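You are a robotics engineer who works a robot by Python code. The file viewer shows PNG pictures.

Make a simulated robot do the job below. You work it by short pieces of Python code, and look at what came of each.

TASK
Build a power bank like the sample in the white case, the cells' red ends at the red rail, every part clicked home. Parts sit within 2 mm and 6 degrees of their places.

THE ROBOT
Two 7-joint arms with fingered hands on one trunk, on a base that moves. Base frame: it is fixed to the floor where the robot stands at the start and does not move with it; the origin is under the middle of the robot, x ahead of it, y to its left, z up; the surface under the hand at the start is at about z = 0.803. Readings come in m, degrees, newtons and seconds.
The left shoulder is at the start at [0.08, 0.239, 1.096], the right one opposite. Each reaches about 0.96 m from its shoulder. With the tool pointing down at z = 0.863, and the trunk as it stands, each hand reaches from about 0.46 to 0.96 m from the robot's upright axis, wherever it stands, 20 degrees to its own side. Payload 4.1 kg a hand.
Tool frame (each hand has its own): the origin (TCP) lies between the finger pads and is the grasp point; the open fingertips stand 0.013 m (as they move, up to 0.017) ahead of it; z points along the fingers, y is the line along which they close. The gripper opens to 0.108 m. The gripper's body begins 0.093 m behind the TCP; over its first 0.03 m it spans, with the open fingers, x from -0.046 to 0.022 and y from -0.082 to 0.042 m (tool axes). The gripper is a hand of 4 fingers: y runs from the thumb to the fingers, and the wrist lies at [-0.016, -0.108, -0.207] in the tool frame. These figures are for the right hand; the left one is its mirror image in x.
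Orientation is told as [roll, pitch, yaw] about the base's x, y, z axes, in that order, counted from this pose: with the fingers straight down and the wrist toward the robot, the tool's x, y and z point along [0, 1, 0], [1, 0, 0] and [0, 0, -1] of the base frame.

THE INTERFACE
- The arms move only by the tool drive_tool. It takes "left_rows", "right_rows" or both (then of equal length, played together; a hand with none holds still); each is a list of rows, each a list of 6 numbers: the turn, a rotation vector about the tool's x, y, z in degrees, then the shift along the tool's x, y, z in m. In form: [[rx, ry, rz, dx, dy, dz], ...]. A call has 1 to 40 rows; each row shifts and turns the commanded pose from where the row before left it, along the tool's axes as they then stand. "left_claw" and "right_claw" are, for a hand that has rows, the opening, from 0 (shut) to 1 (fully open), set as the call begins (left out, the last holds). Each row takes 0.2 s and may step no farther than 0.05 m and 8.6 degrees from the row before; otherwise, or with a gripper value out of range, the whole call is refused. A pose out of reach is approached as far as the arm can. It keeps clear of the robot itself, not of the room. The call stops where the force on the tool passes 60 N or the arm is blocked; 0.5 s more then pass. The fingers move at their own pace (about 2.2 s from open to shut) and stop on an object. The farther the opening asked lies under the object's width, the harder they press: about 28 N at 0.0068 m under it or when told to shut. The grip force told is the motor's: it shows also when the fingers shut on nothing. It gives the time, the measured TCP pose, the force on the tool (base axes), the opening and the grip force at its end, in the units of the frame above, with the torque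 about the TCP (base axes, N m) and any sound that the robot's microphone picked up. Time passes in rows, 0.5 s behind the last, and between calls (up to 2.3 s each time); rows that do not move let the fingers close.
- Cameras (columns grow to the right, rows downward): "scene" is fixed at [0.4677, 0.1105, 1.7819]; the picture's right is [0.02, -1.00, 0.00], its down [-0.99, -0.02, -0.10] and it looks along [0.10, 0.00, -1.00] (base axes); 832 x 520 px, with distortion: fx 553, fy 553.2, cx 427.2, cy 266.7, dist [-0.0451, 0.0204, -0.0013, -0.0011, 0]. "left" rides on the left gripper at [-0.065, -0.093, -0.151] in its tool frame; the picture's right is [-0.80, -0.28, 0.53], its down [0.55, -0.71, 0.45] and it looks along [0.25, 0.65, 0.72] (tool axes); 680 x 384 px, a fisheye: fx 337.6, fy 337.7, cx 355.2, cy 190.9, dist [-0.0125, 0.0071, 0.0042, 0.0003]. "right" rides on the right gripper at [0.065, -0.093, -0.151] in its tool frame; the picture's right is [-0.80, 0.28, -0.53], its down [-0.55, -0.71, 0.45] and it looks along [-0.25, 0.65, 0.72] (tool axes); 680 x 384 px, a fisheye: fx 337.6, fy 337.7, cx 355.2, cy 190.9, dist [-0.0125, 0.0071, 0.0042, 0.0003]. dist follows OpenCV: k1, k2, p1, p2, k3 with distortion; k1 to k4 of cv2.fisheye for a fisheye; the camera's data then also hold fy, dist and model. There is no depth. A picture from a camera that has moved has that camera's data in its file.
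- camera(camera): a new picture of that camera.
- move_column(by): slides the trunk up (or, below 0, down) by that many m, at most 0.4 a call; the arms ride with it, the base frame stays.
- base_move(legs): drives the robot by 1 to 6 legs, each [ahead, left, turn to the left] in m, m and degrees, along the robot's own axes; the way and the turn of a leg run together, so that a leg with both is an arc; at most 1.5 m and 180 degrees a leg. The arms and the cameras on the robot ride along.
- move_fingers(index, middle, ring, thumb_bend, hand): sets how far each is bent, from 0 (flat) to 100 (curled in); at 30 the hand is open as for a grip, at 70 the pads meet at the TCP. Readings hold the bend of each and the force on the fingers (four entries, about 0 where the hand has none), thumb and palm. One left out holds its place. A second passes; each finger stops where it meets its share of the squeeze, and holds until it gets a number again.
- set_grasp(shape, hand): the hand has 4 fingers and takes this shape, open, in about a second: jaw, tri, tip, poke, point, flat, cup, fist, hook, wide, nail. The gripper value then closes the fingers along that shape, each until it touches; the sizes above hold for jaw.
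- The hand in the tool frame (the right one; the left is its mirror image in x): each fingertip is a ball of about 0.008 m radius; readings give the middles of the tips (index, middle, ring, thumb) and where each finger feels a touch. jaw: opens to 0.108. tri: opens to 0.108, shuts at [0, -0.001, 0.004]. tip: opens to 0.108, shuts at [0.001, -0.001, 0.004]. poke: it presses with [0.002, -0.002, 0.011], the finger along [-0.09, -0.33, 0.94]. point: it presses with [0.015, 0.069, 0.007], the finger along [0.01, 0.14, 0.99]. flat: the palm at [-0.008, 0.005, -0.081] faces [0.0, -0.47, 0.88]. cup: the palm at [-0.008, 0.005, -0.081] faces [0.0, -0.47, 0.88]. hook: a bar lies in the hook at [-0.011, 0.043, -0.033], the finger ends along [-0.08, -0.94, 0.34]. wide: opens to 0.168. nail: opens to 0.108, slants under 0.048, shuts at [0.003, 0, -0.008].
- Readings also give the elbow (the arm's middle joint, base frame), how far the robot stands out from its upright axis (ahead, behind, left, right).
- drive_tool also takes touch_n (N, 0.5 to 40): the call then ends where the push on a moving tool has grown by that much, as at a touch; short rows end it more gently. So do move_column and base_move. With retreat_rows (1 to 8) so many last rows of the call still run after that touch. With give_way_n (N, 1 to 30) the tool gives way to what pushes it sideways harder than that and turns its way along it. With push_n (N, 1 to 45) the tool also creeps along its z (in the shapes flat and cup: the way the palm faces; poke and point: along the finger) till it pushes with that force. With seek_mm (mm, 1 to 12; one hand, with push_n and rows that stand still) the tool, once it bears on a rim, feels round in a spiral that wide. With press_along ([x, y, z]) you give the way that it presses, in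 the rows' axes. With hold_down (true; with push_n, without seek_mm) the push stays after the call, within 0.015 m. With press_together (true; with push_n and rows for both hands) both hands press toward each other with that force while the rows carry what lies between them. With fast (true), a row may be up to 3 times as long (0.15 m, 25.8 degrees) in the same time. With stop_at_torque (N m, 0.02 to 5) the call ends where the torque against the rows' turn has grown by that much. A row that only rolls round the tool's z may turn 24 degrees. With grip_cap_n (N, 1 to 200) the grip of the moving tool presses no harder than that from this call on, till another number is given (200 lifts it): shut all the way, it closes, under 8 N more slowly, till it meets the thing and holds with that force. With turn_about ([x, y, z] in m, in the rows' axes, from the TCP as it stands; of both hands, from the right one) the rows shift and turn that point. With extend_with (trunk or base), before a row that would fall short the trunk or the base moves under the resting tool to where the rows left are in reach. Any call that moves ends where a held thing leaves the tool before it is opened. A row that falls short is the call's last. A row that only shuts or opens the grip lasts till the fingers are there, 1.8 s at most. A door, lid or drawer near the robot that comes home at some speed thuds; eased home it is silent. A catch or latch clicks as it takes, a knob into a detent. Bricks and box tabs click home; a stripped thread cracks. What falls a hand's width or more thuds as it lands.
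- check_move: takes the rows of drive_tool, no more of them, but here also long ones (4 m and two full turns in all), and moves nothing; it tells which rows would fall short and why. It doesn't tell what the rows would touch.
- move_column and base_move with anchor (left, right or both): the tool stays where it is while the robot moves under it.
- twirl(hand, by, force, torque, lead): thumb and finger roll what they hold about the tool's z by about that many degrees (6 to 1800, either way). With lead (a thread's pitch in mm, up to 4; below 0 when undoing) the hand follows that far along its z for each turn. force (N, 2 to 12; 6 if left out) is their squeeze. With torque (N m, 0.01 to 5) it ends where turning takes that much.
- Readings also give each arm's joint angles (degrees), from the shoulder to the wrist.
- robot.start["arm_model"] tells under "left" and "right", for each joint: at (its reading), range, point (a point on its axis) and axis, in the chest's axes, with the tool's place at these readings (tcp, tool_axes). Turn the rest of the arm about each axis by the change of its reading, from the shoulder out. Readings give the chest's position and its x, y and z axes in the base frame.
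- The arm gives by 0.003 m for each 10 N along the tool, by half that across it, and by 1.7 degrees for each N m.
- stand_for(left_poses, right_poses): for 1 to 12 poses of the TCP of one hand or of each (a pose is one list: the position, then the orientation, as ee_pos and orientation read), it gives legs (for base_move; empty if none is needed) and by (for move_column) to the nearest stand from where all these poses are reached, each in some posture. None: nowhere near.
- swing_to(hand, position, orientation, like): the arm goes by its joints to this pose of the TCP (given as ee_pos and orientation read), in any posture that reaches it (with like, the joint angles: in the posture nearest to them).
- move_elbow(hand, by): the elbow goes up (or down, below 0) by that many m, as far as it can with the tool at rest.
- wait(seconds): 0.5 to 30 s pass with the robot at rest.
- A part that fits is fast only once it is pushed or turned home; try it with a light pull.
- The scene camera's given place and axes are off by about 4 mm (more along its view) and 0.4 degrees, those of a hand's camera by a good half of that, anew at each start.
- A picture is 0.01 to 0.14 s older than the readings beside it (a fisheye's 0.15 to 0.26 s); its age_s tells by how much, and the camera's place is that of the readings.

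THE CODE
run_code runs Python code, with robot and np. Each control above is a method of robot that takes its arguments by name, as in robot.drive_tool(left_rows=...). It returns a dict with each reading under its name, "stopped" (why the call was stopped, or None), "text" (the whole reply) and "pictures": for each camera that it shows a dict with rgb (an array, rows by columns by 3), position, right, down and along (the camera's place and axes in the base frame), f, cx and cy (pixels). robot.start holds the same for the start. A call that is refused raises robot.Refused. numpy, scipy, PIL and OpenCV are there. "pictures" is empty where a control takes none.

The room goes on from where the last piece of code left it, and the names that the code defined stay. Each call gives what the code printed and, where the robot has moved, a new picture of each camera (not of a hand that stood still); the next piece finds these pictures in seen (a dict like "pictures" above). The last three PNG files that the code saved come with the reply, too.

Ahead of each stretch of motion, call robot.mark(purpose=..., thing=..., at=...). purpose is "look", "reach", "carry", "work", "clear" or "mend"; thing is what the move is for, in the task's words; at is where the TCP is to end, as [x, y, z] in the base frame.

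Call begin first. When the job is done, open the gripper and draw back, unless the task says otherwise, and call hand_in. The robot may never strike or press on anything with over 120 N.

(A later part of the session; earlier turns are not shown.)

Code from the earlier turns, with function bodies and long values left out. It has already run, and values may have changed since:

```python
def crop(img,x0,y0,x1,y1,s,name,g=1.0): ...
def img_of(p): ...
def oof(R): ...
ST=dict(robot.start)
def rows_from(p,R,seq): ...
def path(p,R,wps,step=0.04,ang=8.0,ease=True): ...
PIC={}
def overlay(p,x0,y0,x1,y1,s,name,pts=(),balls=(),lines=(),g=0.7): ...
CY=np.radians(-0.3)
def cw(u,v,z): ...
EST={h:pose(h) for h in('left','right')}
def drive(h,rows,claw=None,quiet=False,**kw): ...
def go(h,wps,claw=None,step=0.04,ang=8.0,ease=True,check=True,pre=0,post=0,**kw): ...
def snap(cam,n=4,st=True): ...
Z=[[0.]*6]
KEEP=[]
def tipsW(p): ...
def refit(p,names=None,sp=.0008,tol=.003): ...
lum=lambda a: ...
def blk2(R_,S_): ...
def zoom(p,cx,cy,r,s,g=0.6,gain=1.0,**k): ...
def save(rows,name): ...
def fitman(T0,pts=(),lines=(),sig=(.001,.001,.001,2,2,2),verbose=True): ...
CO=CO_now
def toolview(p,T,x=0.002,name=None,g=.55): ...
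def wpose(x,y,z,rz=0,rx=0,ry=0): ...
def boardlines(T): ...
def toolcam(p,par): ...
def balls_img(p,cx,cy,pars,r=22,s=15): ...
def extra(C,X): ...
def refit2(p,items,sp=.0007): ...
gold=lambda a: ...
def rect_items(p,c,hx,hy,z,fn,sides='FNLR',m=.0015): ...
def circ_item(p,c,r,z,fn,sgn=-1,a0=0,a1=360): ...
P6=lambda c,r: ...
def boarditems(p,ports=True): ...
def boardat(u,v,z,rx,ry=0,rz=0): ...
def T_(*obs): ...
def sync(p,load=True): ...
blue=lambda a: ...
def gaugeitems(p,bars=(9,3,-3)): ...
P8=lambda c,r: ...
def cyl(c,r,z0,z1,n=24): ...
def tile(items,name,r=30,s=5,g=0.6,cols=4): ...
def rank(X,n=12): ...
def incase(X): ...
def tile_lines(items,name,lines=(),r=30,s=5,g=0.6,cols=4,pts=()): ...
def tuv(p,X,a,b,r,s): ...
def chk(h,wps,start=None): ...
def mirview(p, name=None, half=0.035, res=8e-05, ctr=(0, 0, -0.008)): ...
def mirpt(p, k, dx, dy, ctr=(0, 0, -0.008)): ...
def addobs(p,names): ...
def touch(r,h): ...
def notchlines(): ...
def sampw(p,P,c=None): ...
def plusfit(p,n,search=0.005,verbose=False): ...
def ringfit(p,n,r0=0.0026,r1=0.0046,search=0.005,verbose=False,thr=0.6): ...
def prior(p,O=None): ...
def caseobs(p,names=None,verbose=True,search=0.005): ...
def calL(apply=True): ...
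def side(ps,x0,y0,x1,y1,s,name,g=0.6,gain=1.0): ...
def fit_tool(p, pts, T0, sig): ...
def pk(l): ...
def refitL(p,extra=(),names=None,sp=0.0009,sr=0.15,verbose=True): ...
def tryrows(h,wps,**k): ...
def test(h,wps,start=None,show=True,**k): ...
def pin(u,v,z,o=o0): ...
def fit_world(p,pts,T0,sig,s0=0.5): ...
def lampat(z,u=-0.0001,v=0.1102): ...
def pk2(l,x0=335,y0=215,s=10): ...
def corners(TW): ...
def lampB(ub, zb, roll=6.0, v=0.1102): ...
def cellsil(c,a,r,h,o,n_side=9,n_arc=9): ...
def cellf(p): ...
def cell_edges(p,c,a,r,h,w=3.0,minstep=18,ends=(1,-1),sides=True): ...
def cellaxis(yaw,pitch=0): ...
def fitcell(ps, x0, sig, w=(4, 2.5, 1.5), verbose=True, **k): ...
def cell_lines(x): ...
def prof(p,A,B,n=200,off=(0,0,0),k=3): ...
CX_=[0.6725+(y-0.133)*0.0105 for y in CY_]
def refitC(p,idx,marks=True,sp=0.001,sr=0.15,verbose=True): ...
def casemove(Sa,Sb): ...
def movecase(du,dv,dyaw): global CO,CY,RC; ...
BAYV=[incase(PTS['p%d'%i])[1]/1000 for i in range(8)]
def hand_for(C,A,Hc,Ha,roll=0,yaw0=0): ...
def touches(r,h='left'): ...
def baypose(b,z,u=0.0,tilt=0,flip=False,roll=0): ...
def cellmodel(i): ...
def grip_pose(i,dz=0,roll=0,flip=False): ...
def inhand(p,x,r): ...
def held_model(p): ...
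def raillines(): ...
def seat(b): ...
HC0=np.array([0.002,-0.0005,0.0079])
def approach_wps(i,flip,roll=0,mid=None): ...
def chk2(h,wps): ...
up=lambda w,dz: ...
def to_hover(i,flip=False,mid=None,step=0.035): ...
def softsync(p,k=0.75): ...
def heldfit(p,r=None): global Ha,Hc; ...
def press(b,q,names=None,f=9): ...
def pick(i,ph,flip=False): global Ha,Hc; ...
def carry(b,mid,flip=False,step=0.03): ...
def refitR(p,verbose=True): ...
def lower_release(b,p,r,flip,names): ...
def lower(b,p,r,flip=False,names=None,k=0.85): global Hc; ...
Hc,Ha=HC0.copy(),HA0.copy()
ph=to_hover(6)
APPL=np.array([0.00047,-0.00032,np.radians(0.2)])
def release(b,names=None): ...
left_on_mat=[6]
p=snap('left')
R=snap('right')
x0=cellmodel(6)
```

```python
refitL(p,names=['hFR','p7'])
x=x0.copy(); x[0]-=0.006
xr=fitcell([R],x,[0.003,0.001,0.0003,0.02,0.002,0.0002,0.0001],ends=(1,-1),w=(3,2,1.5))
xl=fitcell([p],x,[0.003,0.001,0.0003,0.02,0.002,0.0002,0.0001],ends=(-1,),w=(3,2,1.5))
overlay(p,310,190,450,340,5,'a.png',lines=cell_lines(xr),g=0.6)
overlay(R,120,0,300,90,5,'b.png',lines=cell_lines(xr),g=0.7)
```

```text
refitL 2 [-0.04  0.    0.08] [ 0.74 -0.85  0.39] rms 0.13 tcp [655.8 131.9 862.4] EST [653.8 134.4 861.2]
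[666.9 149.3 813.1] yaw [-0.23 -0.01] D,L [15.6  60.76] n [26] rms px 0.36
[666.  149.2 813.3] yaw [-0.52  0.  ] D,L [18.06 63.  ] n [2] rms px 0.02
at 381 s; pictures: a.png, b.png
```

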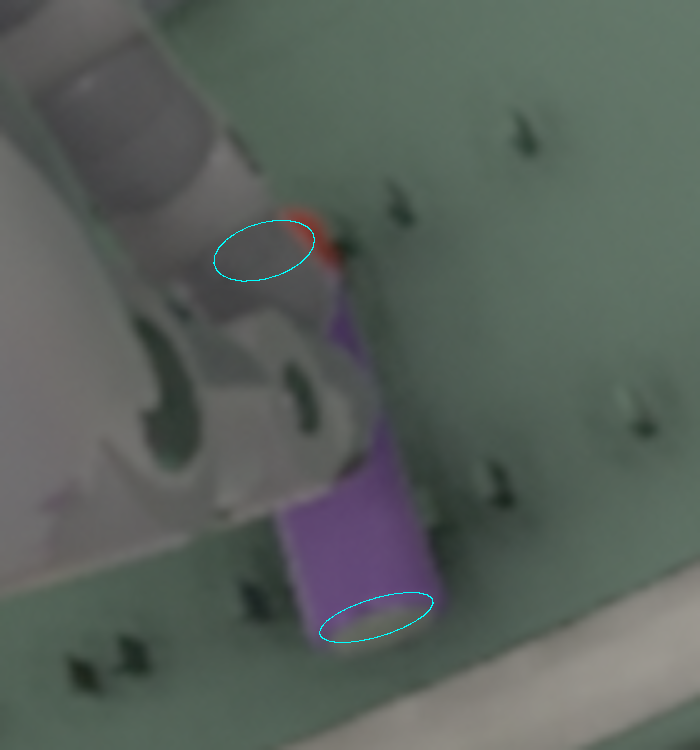

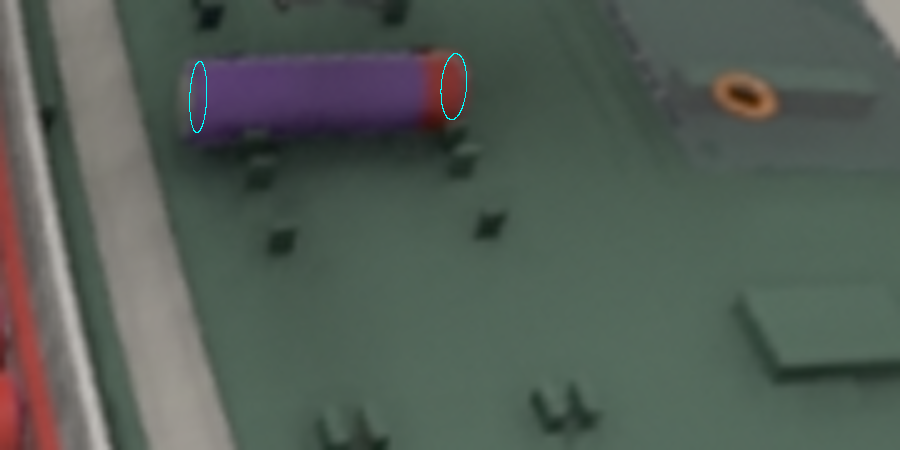

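```python
CX_[6]-=0.0057; HC0[2]=0.0066; print(cellmodel(6))
sync(p)
robot.mark(purpose='mend',thing='cell',at=[float(x) for x in grip_pose(6)[0]])
r=go('left',[grip_pose(6,0.028),grip_pose(6,0.017)],claw=0.68,step=0.008,pre=2,grip_cap_n=10)
ph=snap('left'); refitC(ph,[6]); tw=tipsW(ph)
x=cellmodel(6); print('tips rel cell',((tw[[0,3]]-x[:3])*1000).round(1).tolist())
overlay(ph,310,140,500,384,3,'a.png',lines=cell_lines(x),balls=[(tw[0],0.008),(tw[3],0.008)],g=0.6)
```

```text
[ 0.6663  0.1494  0.8133 -0.0105  0.      0.009   0.0315]
t=384.1 left pos [666.3 148.7 835.4] ori [-0.3, -1.4, 2.5] F [0.2, 0.1, 0.2] T [0.01, -0.03, -0.01] w 0.0743 grip 0.0 ff [0.0, 0.0, 0.0, 0.1, 0.0, 0.1] stopped None
   | left joints allow a turn about the tool's z of: [50.0, -100.0]
  refitC [26] 1 [-0.03  0.03  0.12] [-0.57 -0.1   1.24] rms 0.16 tcp [666.9 147.3 837.1] EST [666.7 147.4 836.9]
tips rel cell [[45.4, -0.2, 21.1], [-43.9, 0.5, 19.7]]
at 385 s; pictures: scene, left, a.png
```

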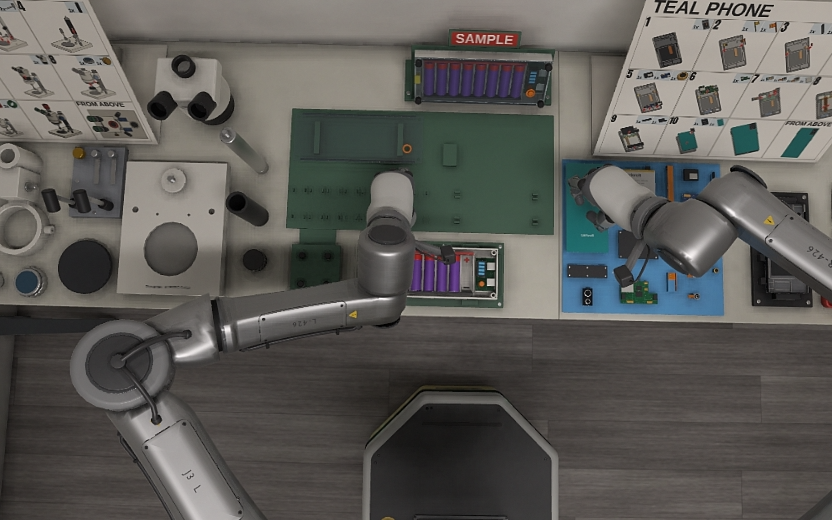

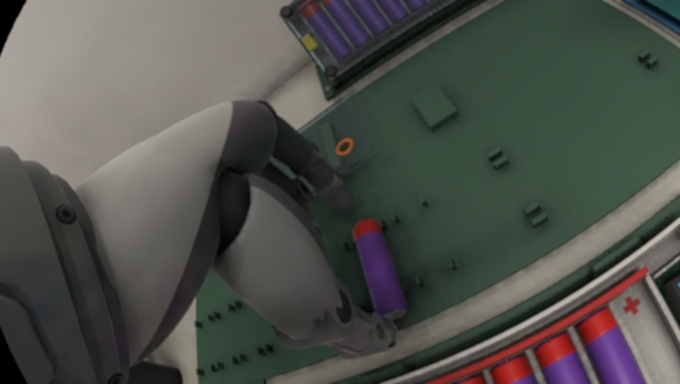

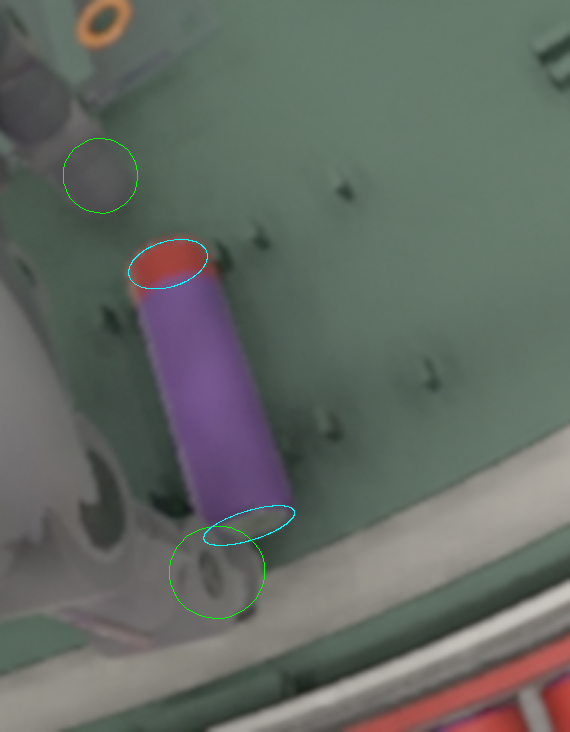

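```python
p=pick(6,ph)
R=snap('right'); crop(img_of(R),120,0,300,90,5,'b.png',g=0.7)
```

```text
t=386.0 left pos [666.2 147.8 819.8] ori [0.2, -1.9, 2.0] F [0.7, -0.4, 0.1] T [-0.02, 0.0, -0.02] w 0.0743 grip 0.0 ff [0.0, 0.0, 0.1, 0.0, 0.0, 0.1] stopped None
   | left joints allow a turn about the tool's z of: [50.0, -100.0]
t=387.1 left pos [666.2 148.  819.9] ori [0.2, -1.9, 2.0] F [0.6, -0.4, 0.1] T [0.02, -0.02, -0.01] w 0.062 grip 10.2 ff [6.5, 0.0, 0.0, 0.0, 6.8, 0.0] stopped None
   | left joints allow a turn about the tool's z of: [50.0, -100.0]
['left_fingertips: [[-0.0004, 0.0356, 0.0041], [0.0092, -0.0039, -0.0543], [0.027, -0.0071, -0.0618], [0.0033, -0.0401, 0.0032]]', 'left_touch: [[0.0, 0.0315, 0.0053], -, -, [0.0029, -0.0332, 0.0023]]']
  refitC [17] 1 [ 0.   -0.01 -0.03] [0.14 0.1  1.31] rms 0.14 tcp [667.6 146.7 821.6] EST [666.7 147.4 819.9]
[666.1 149.4 813.3] yaw [-0.68 -0.  ] D,L [18.02 63.  ] n [17] rms px 0.13
tips rel cell [[37.9, -1.4, 3.9], [-37.4, -0.9, 3.7]]
Hc [ 2.6 -1.7  8.3] mid y -1.12 Ha [-0.046  0.998  0.033]
at 388 s; pictures: scene, left, a.png, b.png
```

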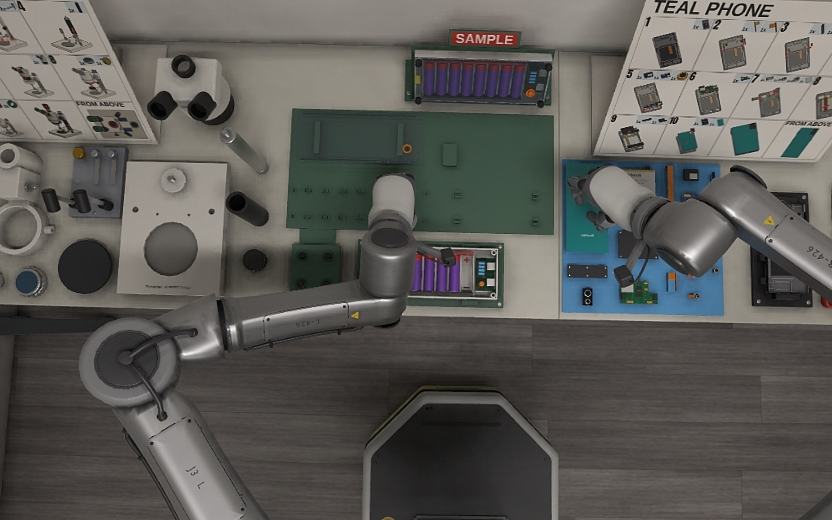

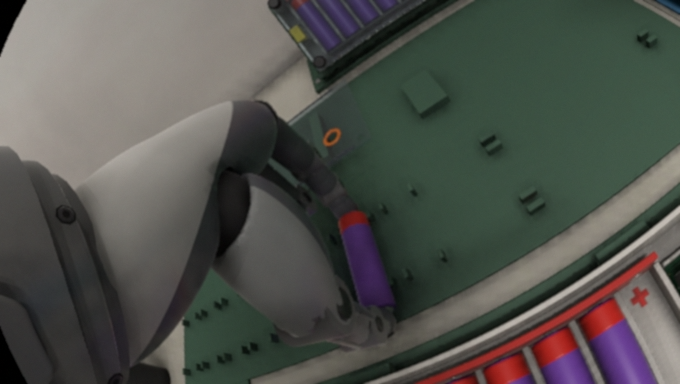

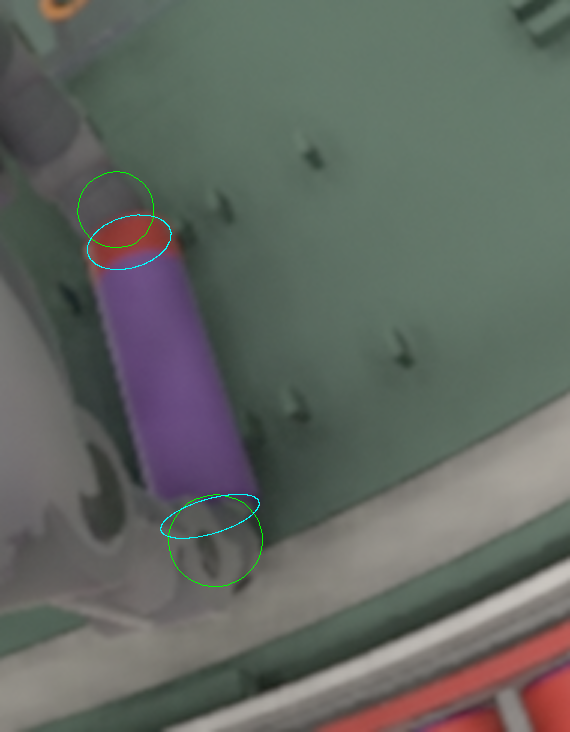

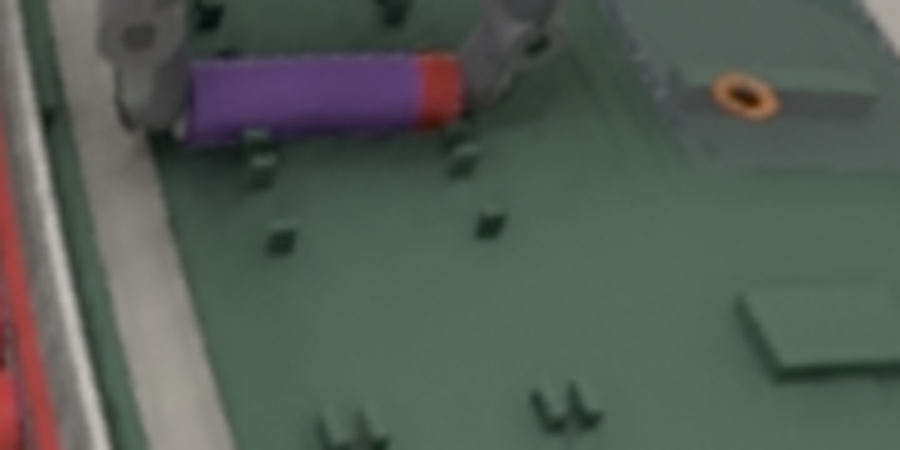

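```python
Hc[2]=0.0073
robot.mark(purpose='carry',thing='cell',at=[float(x) for x in baypose(7,0.834)[0]])
r=drive('left',Z+[[0,0,0,0,0,-0.002],[0,0,0,0,0,-0.004],[0,0,0,0,0,-0.006]]); touch(r,'left')
p=snap('left'); PIC[id(p)]=prior(p); KEEP.append(p)
print(ST['left_fingertips'], ST.get('left_finger_forces'))
overlay(p,310,140,500,384,3,'a.png',lines=cell_lines(held_model(p)),g=0.6)
R=snap('right'); crop(img_of(R),120,0,300,90,5,'b.png',g=0.7)
```

```text
t=389.4 left pos [664.5 148.  831.4] ori [0.2, -1.9, 2.0] F [-0.2, 0.4, -0.9] T [0.03, 0.02, 0.02] w 0.0609 grip 10.2 ff [8.4, 0.0, 0.1, 0.1, 8.9, 0.1] stopped None
   | left joints allow a turn about the tool's z of: [50.0, -100.0]
['left_fingertips: [[0.0, 0.0362, 0.0056], [0.0093, -0.0022, -0.0645], [0.0279, -0.0035, -0.0715], [0.003, -0.039, 0.0034]]', 'left_touch: [[0.0008, 0.0317, 0.0058], -, -, [0.0041, -0.0329, 0.0032]]']
[[-0.0011, 0.0362, 0.0054], [0.0093, -0.0022, -0.0645], [0.0279, -0.0035, -0.0715], [0.003, -0.039, 0.0034]] None
at 390 s; pictures: scene, left, a.png, b.png
```

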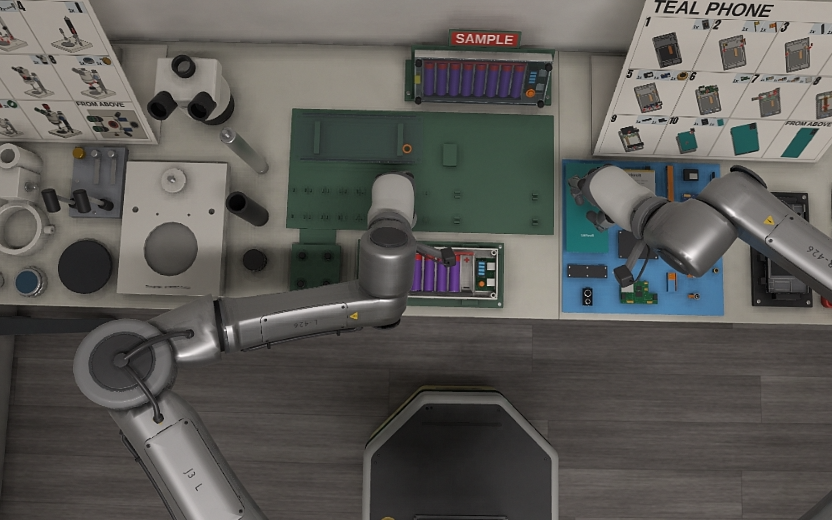

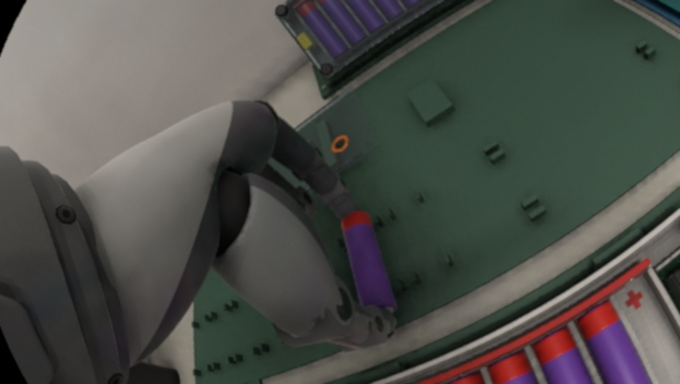

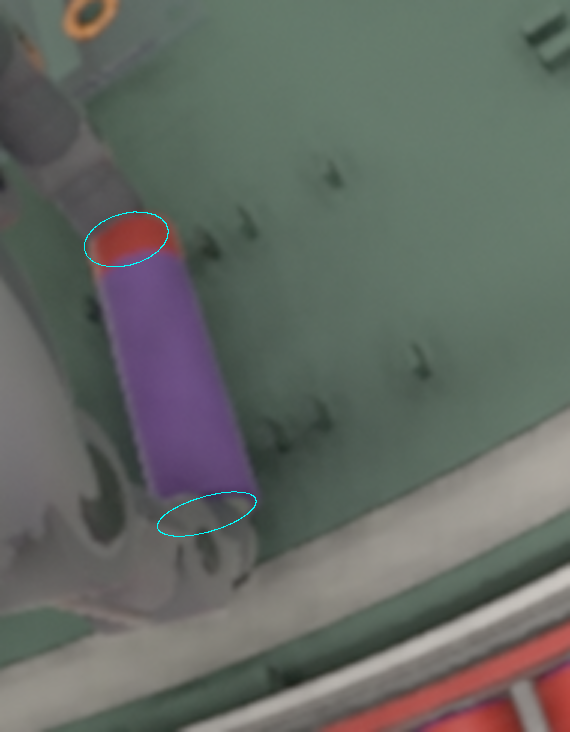

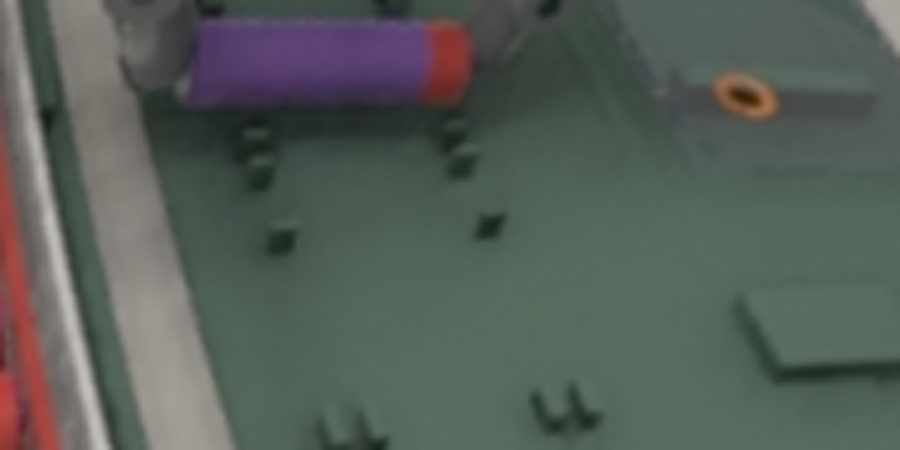

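```python
refitR(R); refitL(p,names=['hFR','p7'])
xh=held_model(p); print(xh)
xf=fitcell([p,R],xh,[0.002,0.002,0.002,0.03,0.06,0.0006,0.0001],ends=(1,),w=(3,2,1.5))
tw=tipsW(p); A=cellaxis(xf[3],xf[4])
for k,s in ((0,1),(3,-1)): print(((tw[k]-(xf[:3]+s*0.0315*A))*1000).round(1))
overlay(p,310,140,500,384,3,'a.png',lines=cell_lines(xf),balls=[(tw[0],0.008),(tw[3],0.008)],g=0.6)
overlay(R,130,0,250,50,8,'b.png',lines=cell_lines(xf),balls=[(tw[0],0.008),(tw[3],0.008)],g=0.7)
```

```text
hFR -0.23 0.83 0.97; hNR 0.73 0.71 0.99; p7 -0.08 0.07 0.88; 
  refitL 1 [-0.   -0.    0.03] [ 0.44 -0.03  0.03] rms 0.05 tcp [666.3 146.8 831.7] EST [666.4 147.4 831.9]
[ 0.665   0.1494  0.8244 -0.0108 -0.0018  0.009   0.0315]
[662.9 148.6 824.6] yaw [-1.55  0.53] D,L [17.99 62.99] n [24, 6] rms px 0.29
[ 8.3 -0.8  2.6]
[-4.1 -1.   2.9]
at 390 s; pictures: a.png, b.png
```

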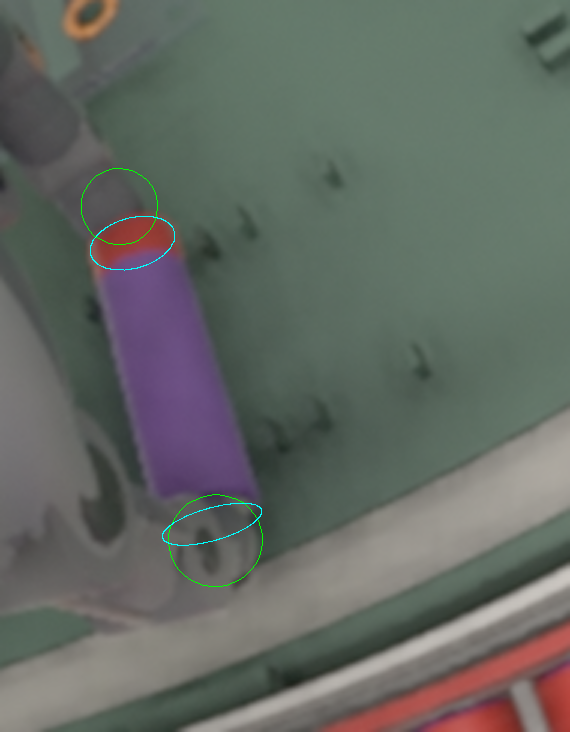

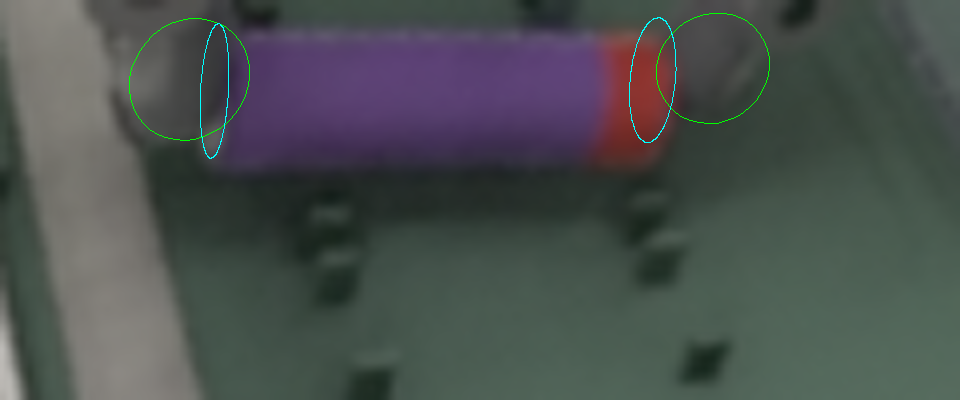

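```python
xh=np.array([0.6648,0.1490,0.8222,np.radians(-1.2),np.radians(-2.5),0.009,0.0315])
xf=fitcell([p,R],xh,[0.002,0.002,0.002,0.03,0.06,0.0003,0.0001],ends=(1,),w=(2.5,2,1.5))
tw=tipsW(p); A=cellaxis(xf[3],xf[4])
for k,s in ((0,1),(3,-1)): print(((tw[k]-(xf[:3]+s*0.0315*A))*1000).round(1))
overlay(p,310,140,500,384,3,'a.png',lines=cell_lines(xf),balls=[(tw[0],0.008),(tw[3],0.008)],g=0.6)
overlay(R,130,0,250,50,8,'b.png',lines=cell_lines(xf),balls=[(tw[0],0.008),(tw[3],0.008)],g=0.7)
```

```text
[662.9 148.7 824.4] yaw [-1.62  0.57] D,L [18.03 62.99] n [23, 6] rms px 0.29
[ 8.2 -0.8  2.7]
[-4.1 -1.1  3. ]
at 390 s; pictures: a.png, b.png
```

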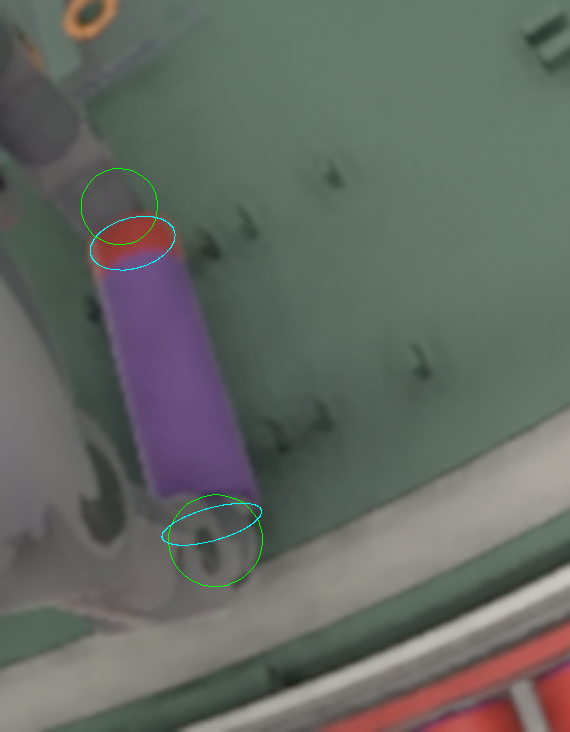

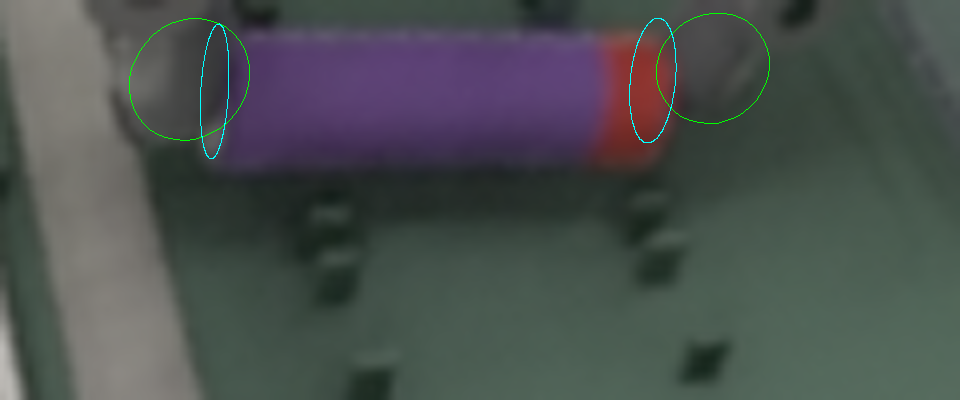

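```python
xf=np.array([0.6648,0.1492,0.8232,np.radians(-0.4),np.radians(-2.3),0.009,0.0315])
Hc,Ha=inhand(p,xf,r); left_on_mat=[]
hv=baypose(7,0.8408); print(hv)
p0=EST['left'][0].copy(); o0=tuple(oof(EST['left'][1])); d=hv[0]-p0; d[2]=0; d/=np.linalg.norm(d)
r=go('left',[(p0+0.004*d+[0,0,0.016],o0),(p0+0.025*d+[0,0,0.030],o0),(hv[0]-0.012*d+[0,0,0.012],hv[1]),hv],step=0.016); touch(r,'left')
names=['hFR','hNR']
p=snap('left'); refitL(p,names=names)
xh=heldfit(p,r); print('cell',incase(xh[:3]).round(1),'bay',round(BAYV[7]*1000,1),np.degrees(xh[3:5]).round(2))
overlay(p,320,170,490,345,4,'a.png',lines=cell_lines(xh)+raillines(),g=0.6)
R=snap('right'); refitR(R); overlay(R,30,0,250,170,4,'b.png',lines=cell_lines(xh)+raillines(),g=0.7)
```

```text
Hc [ 2.4 -1.7  8.5] mid y -1.0 Ha [-0.042  0.997  0.071]
(array([0.5527, 0.0324, 0.8494]), (0, np.float64(-4.0923969546009955), np.float64(1.8010440914707773)))
t=393.7 left pos [551.1  35.4 848.6] ori [0.0, -4.4, 1.7] F [0.0, -0.4, -1.1] T [0.01, 0.01, 0.01] w 0.0607 grip 10.2 ff [8.7, 0.0, 0.1, 0.0, 9.0, 0.1] stopped None
   | left joints allow a turn about the tool's z of: [80.0, -60.0]
['left_fingertips: [[0.0011, 0.0357, 0.004], [0.0093, -0.0022, -0.0645], [0.0279, -0.0035, -0.0715], [0.003, -0.039, 0.0034]]', 'left_touch: [[-0.0002, 0.0314, 0.0055], -, -, [0.0044, -0.0324, 0.003]]']
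  refitL 2 [0.01 0.01 0.05] [-0.93 -0.24 -0.79] rms 0.35 tcp [551.5  33.9 848.3] EST [552.7  32.4 849.4]
tips mid y -1.65 touch mid -0.5 Hc [ 2.4  -1.33  8.51]
cell [ -1.2 -61.8 839.7] bay -63.2 [-0.7  0.2]
hFR -0.09 1.11 0.97; hNR 0.62 1.01 0.98; p7 -0.25 0.48 0.88;
at 395 s; pictures: scene, left, a.png, b.png
```

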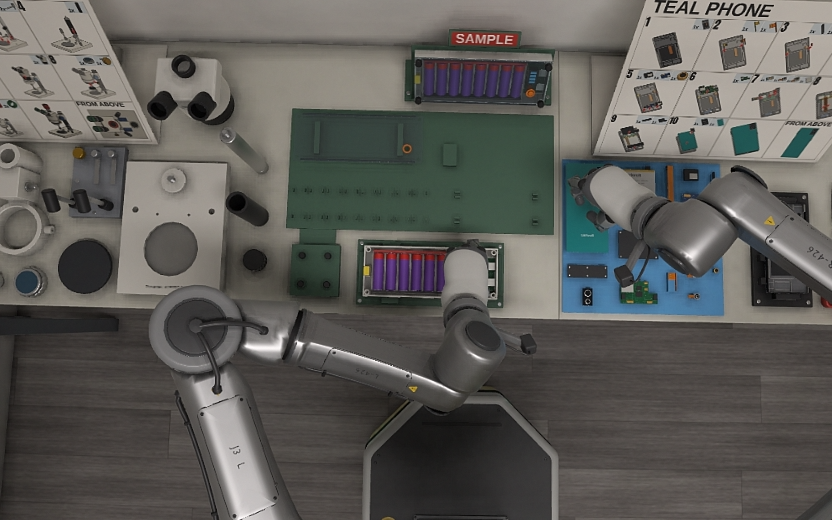

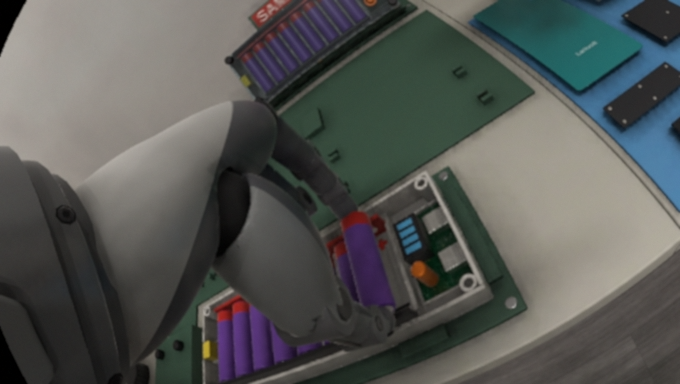

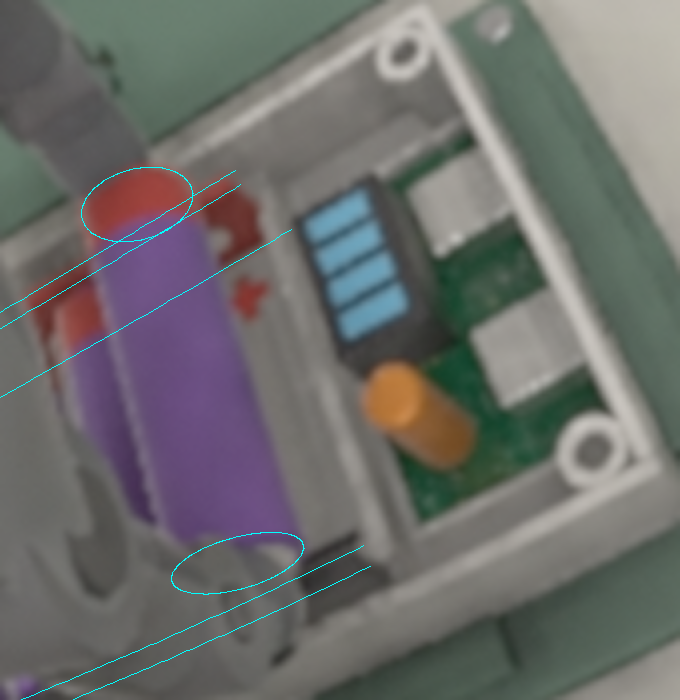

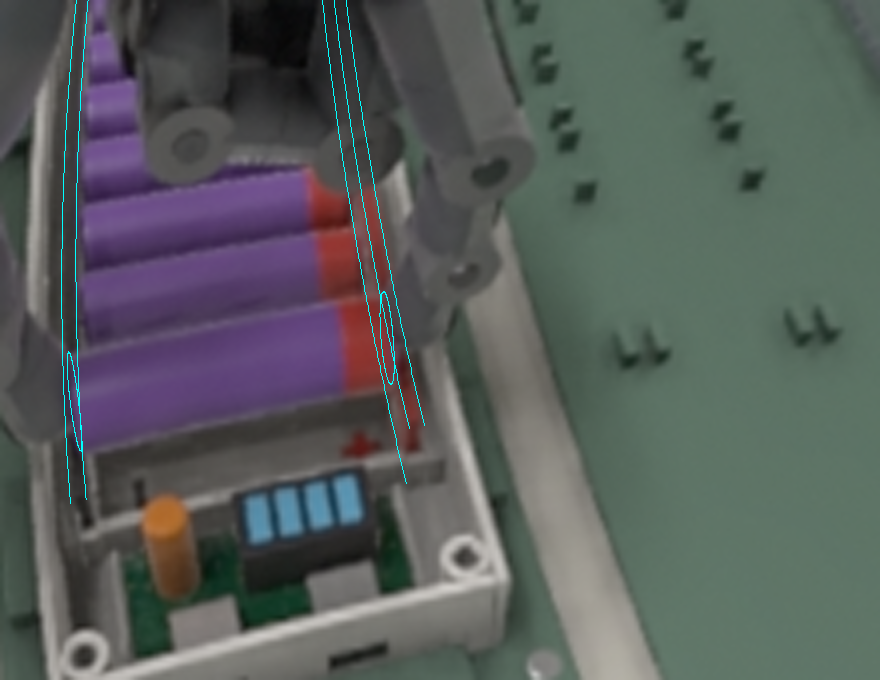

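```python
q,ok=lower_release(7,p,r,False,names); print(ok)
```

```text
t=396.3 left pos [553.1  32.2 843.8] ori [0.1, -4.3, 1.7] F [0.2, -0.8, 0.5] T [-0.01, 0.06, -0.02] w 0.0609 grip 10.4 ff [8.7, 0.0, 0.0, 0.1, 11.6, 0.1] stopped stopped in row 5 (left hand): the force on the tool changed by as much as was asked; the commanded pose now lies on the row's line, as far along as the tool got
   | left joints allow a turn about the tool's z of: [80.0, -60.0]
   | stopped in row 5 (left hand): the force on the tool changed by as much as was asked; the commanded pose now lies on the row's line, as far along as the tool got
['left_fingertips: [[-0.0014, 0.0358, 0.0049], [0.0093, -0.0022, -0.0645], [0.0279, -0.0035, -0.0715], [0.0039, -0.0379, 0.003]]', 'left_touch: [[-0.0004, 0.0311, 0.0059], -, -, [0.0028, -0.0341, 0.0043]]']
  refitL 2 [ 0.01 -0.    0.03] [-0.7   0.28 -0.37] rms 0.24 tcp [553.6  31.1 843.9] EST [553.1  32.2 843.8]
cell [  0.9 -64.5 835.3] bay -63.2 [array([ 37.5, -65.9, 842.6]), array([-36. , -64.5, 838.1])]
t=399.4 left pos [552.1  32.6 846. ] ori [0.0, -4.4, 1.8] F [0.7, 0.2, 0.4] T [0.0, -0.02, 0.01] w 0.0753 grip 0.0 ff [0.0, 0.1, 0.0, 0.0, 0.1, 0.0] stopped None
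   | left joints allow a turn about the tool's z of: [80.0, -60.0]
  refitL 2 [-0.01 -0.02  0.  ] [ 0.54 -0.02  0.68] rms 0.19 tcp [553.8  31.2 847.2] EST [552.8  32.2 847.8]
True
at 400 s; pictures: scene, left, b.png, c.png, a.png
```

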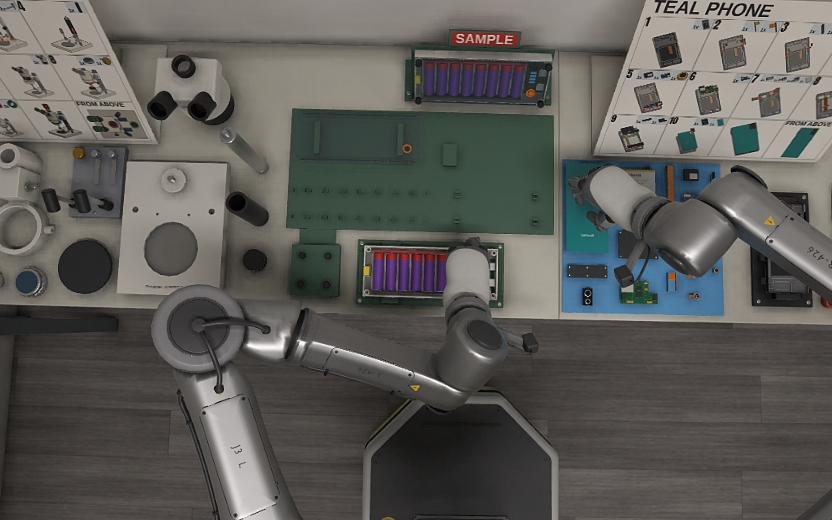

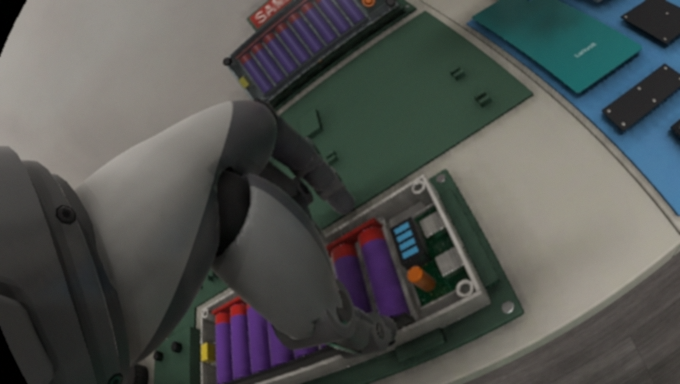

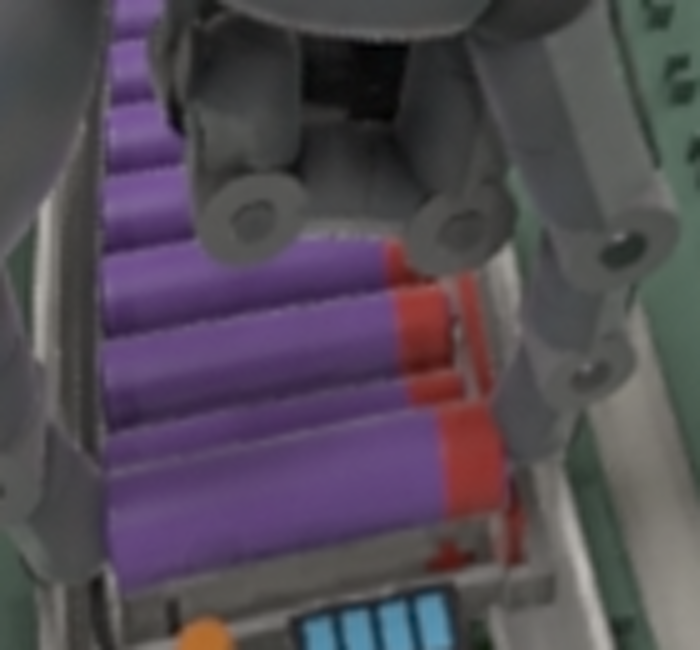

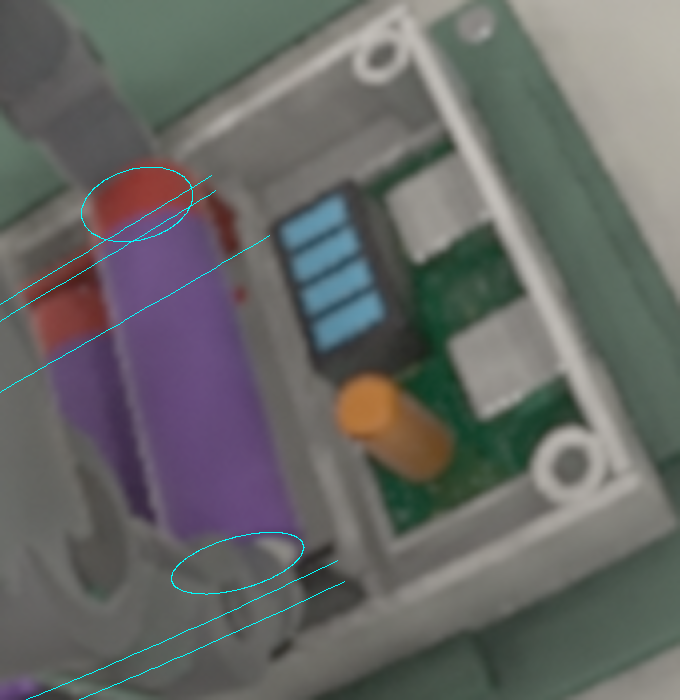

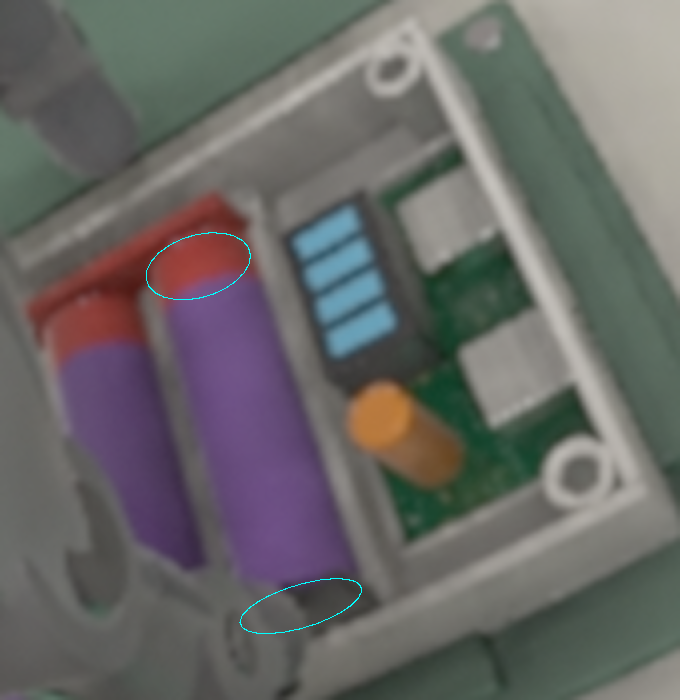

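```python
sync(q)
tgt=cw(0.0003,BAYV[7]-0.0012,0.847); ori=(0,-1.0,2.0)
robot.mark(purpose='work',thing='cell',at=[float(tgt[0]),float(tgt[1]),0.841])
p0,R0=EST['left']
rows=rows_from(p0,R0,path(p0,R0,[(tgt,ori)],0.002,1.2,False)); print(len(rows))
r=drive('left',rows+Z+[[0,0,0,0,0,0.002]]*2+[[0,0,0,0,0,0.0015]]*6,claw=0.35,touch_n=9); touch(r,'left')
q=snap('left'); refitL(q,names=names); print([incase(t).round(1) for t in tipsW(q)[[0,3]]])
x=seat(7); x[0]-=0.0006
overlay(q,320,170,490,345,4,'b.png',lines=cell_lines(x),g=0.6)
```

```text
3
t=402.9 left pos [549.9  34.1 839.9] ori [0.2, -0.9, 1.6] F [0.1, 1.7, 2.9] T [0.02, 0.04, -0.01] w 0.0387 grip 0.0 ff [0.5, 0.0, 0.0, 0.1, 3.2, 0.1] stopped stopped in row 12 (left hand): the force on the tool changed by as much as was asked; the commanded pose now lies on the row's line, as far along as the tool got
   | left joints allow a turn about the tool's z of: [80.0, -60.0]
   | heard: snap
   | stopped in row 12 (left hand): the force on the tool changed by as much as was asked; the commanded pose now lies on the row's line, as far along as the tool got
['left_fingertips: [[-0.0002, 0.0266, 0.0043], [0.0108, -0.0039, -0.0514], [0.0276, -0.0072, -0.0592], [0.0024, -0.0279, 0.0025]]', 'left_touch: [[-0.0034, 0.0275, 0.0131], -, -, [-0.0001, -0.0305, 0.0115]]', 'heard: snap']
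  refitL 2 [-0.   -0.02  0.07] [0.03 0.99 0.34] rms 0.37 tcp [551.3  33.8 840.5] EST [549.9  34.1 839.9]
[array([ 26. , -63.4, 836.6]), array([-28.6, -62.9, 837.7])]
at 403 s; pictures: scene, left, b.png
```

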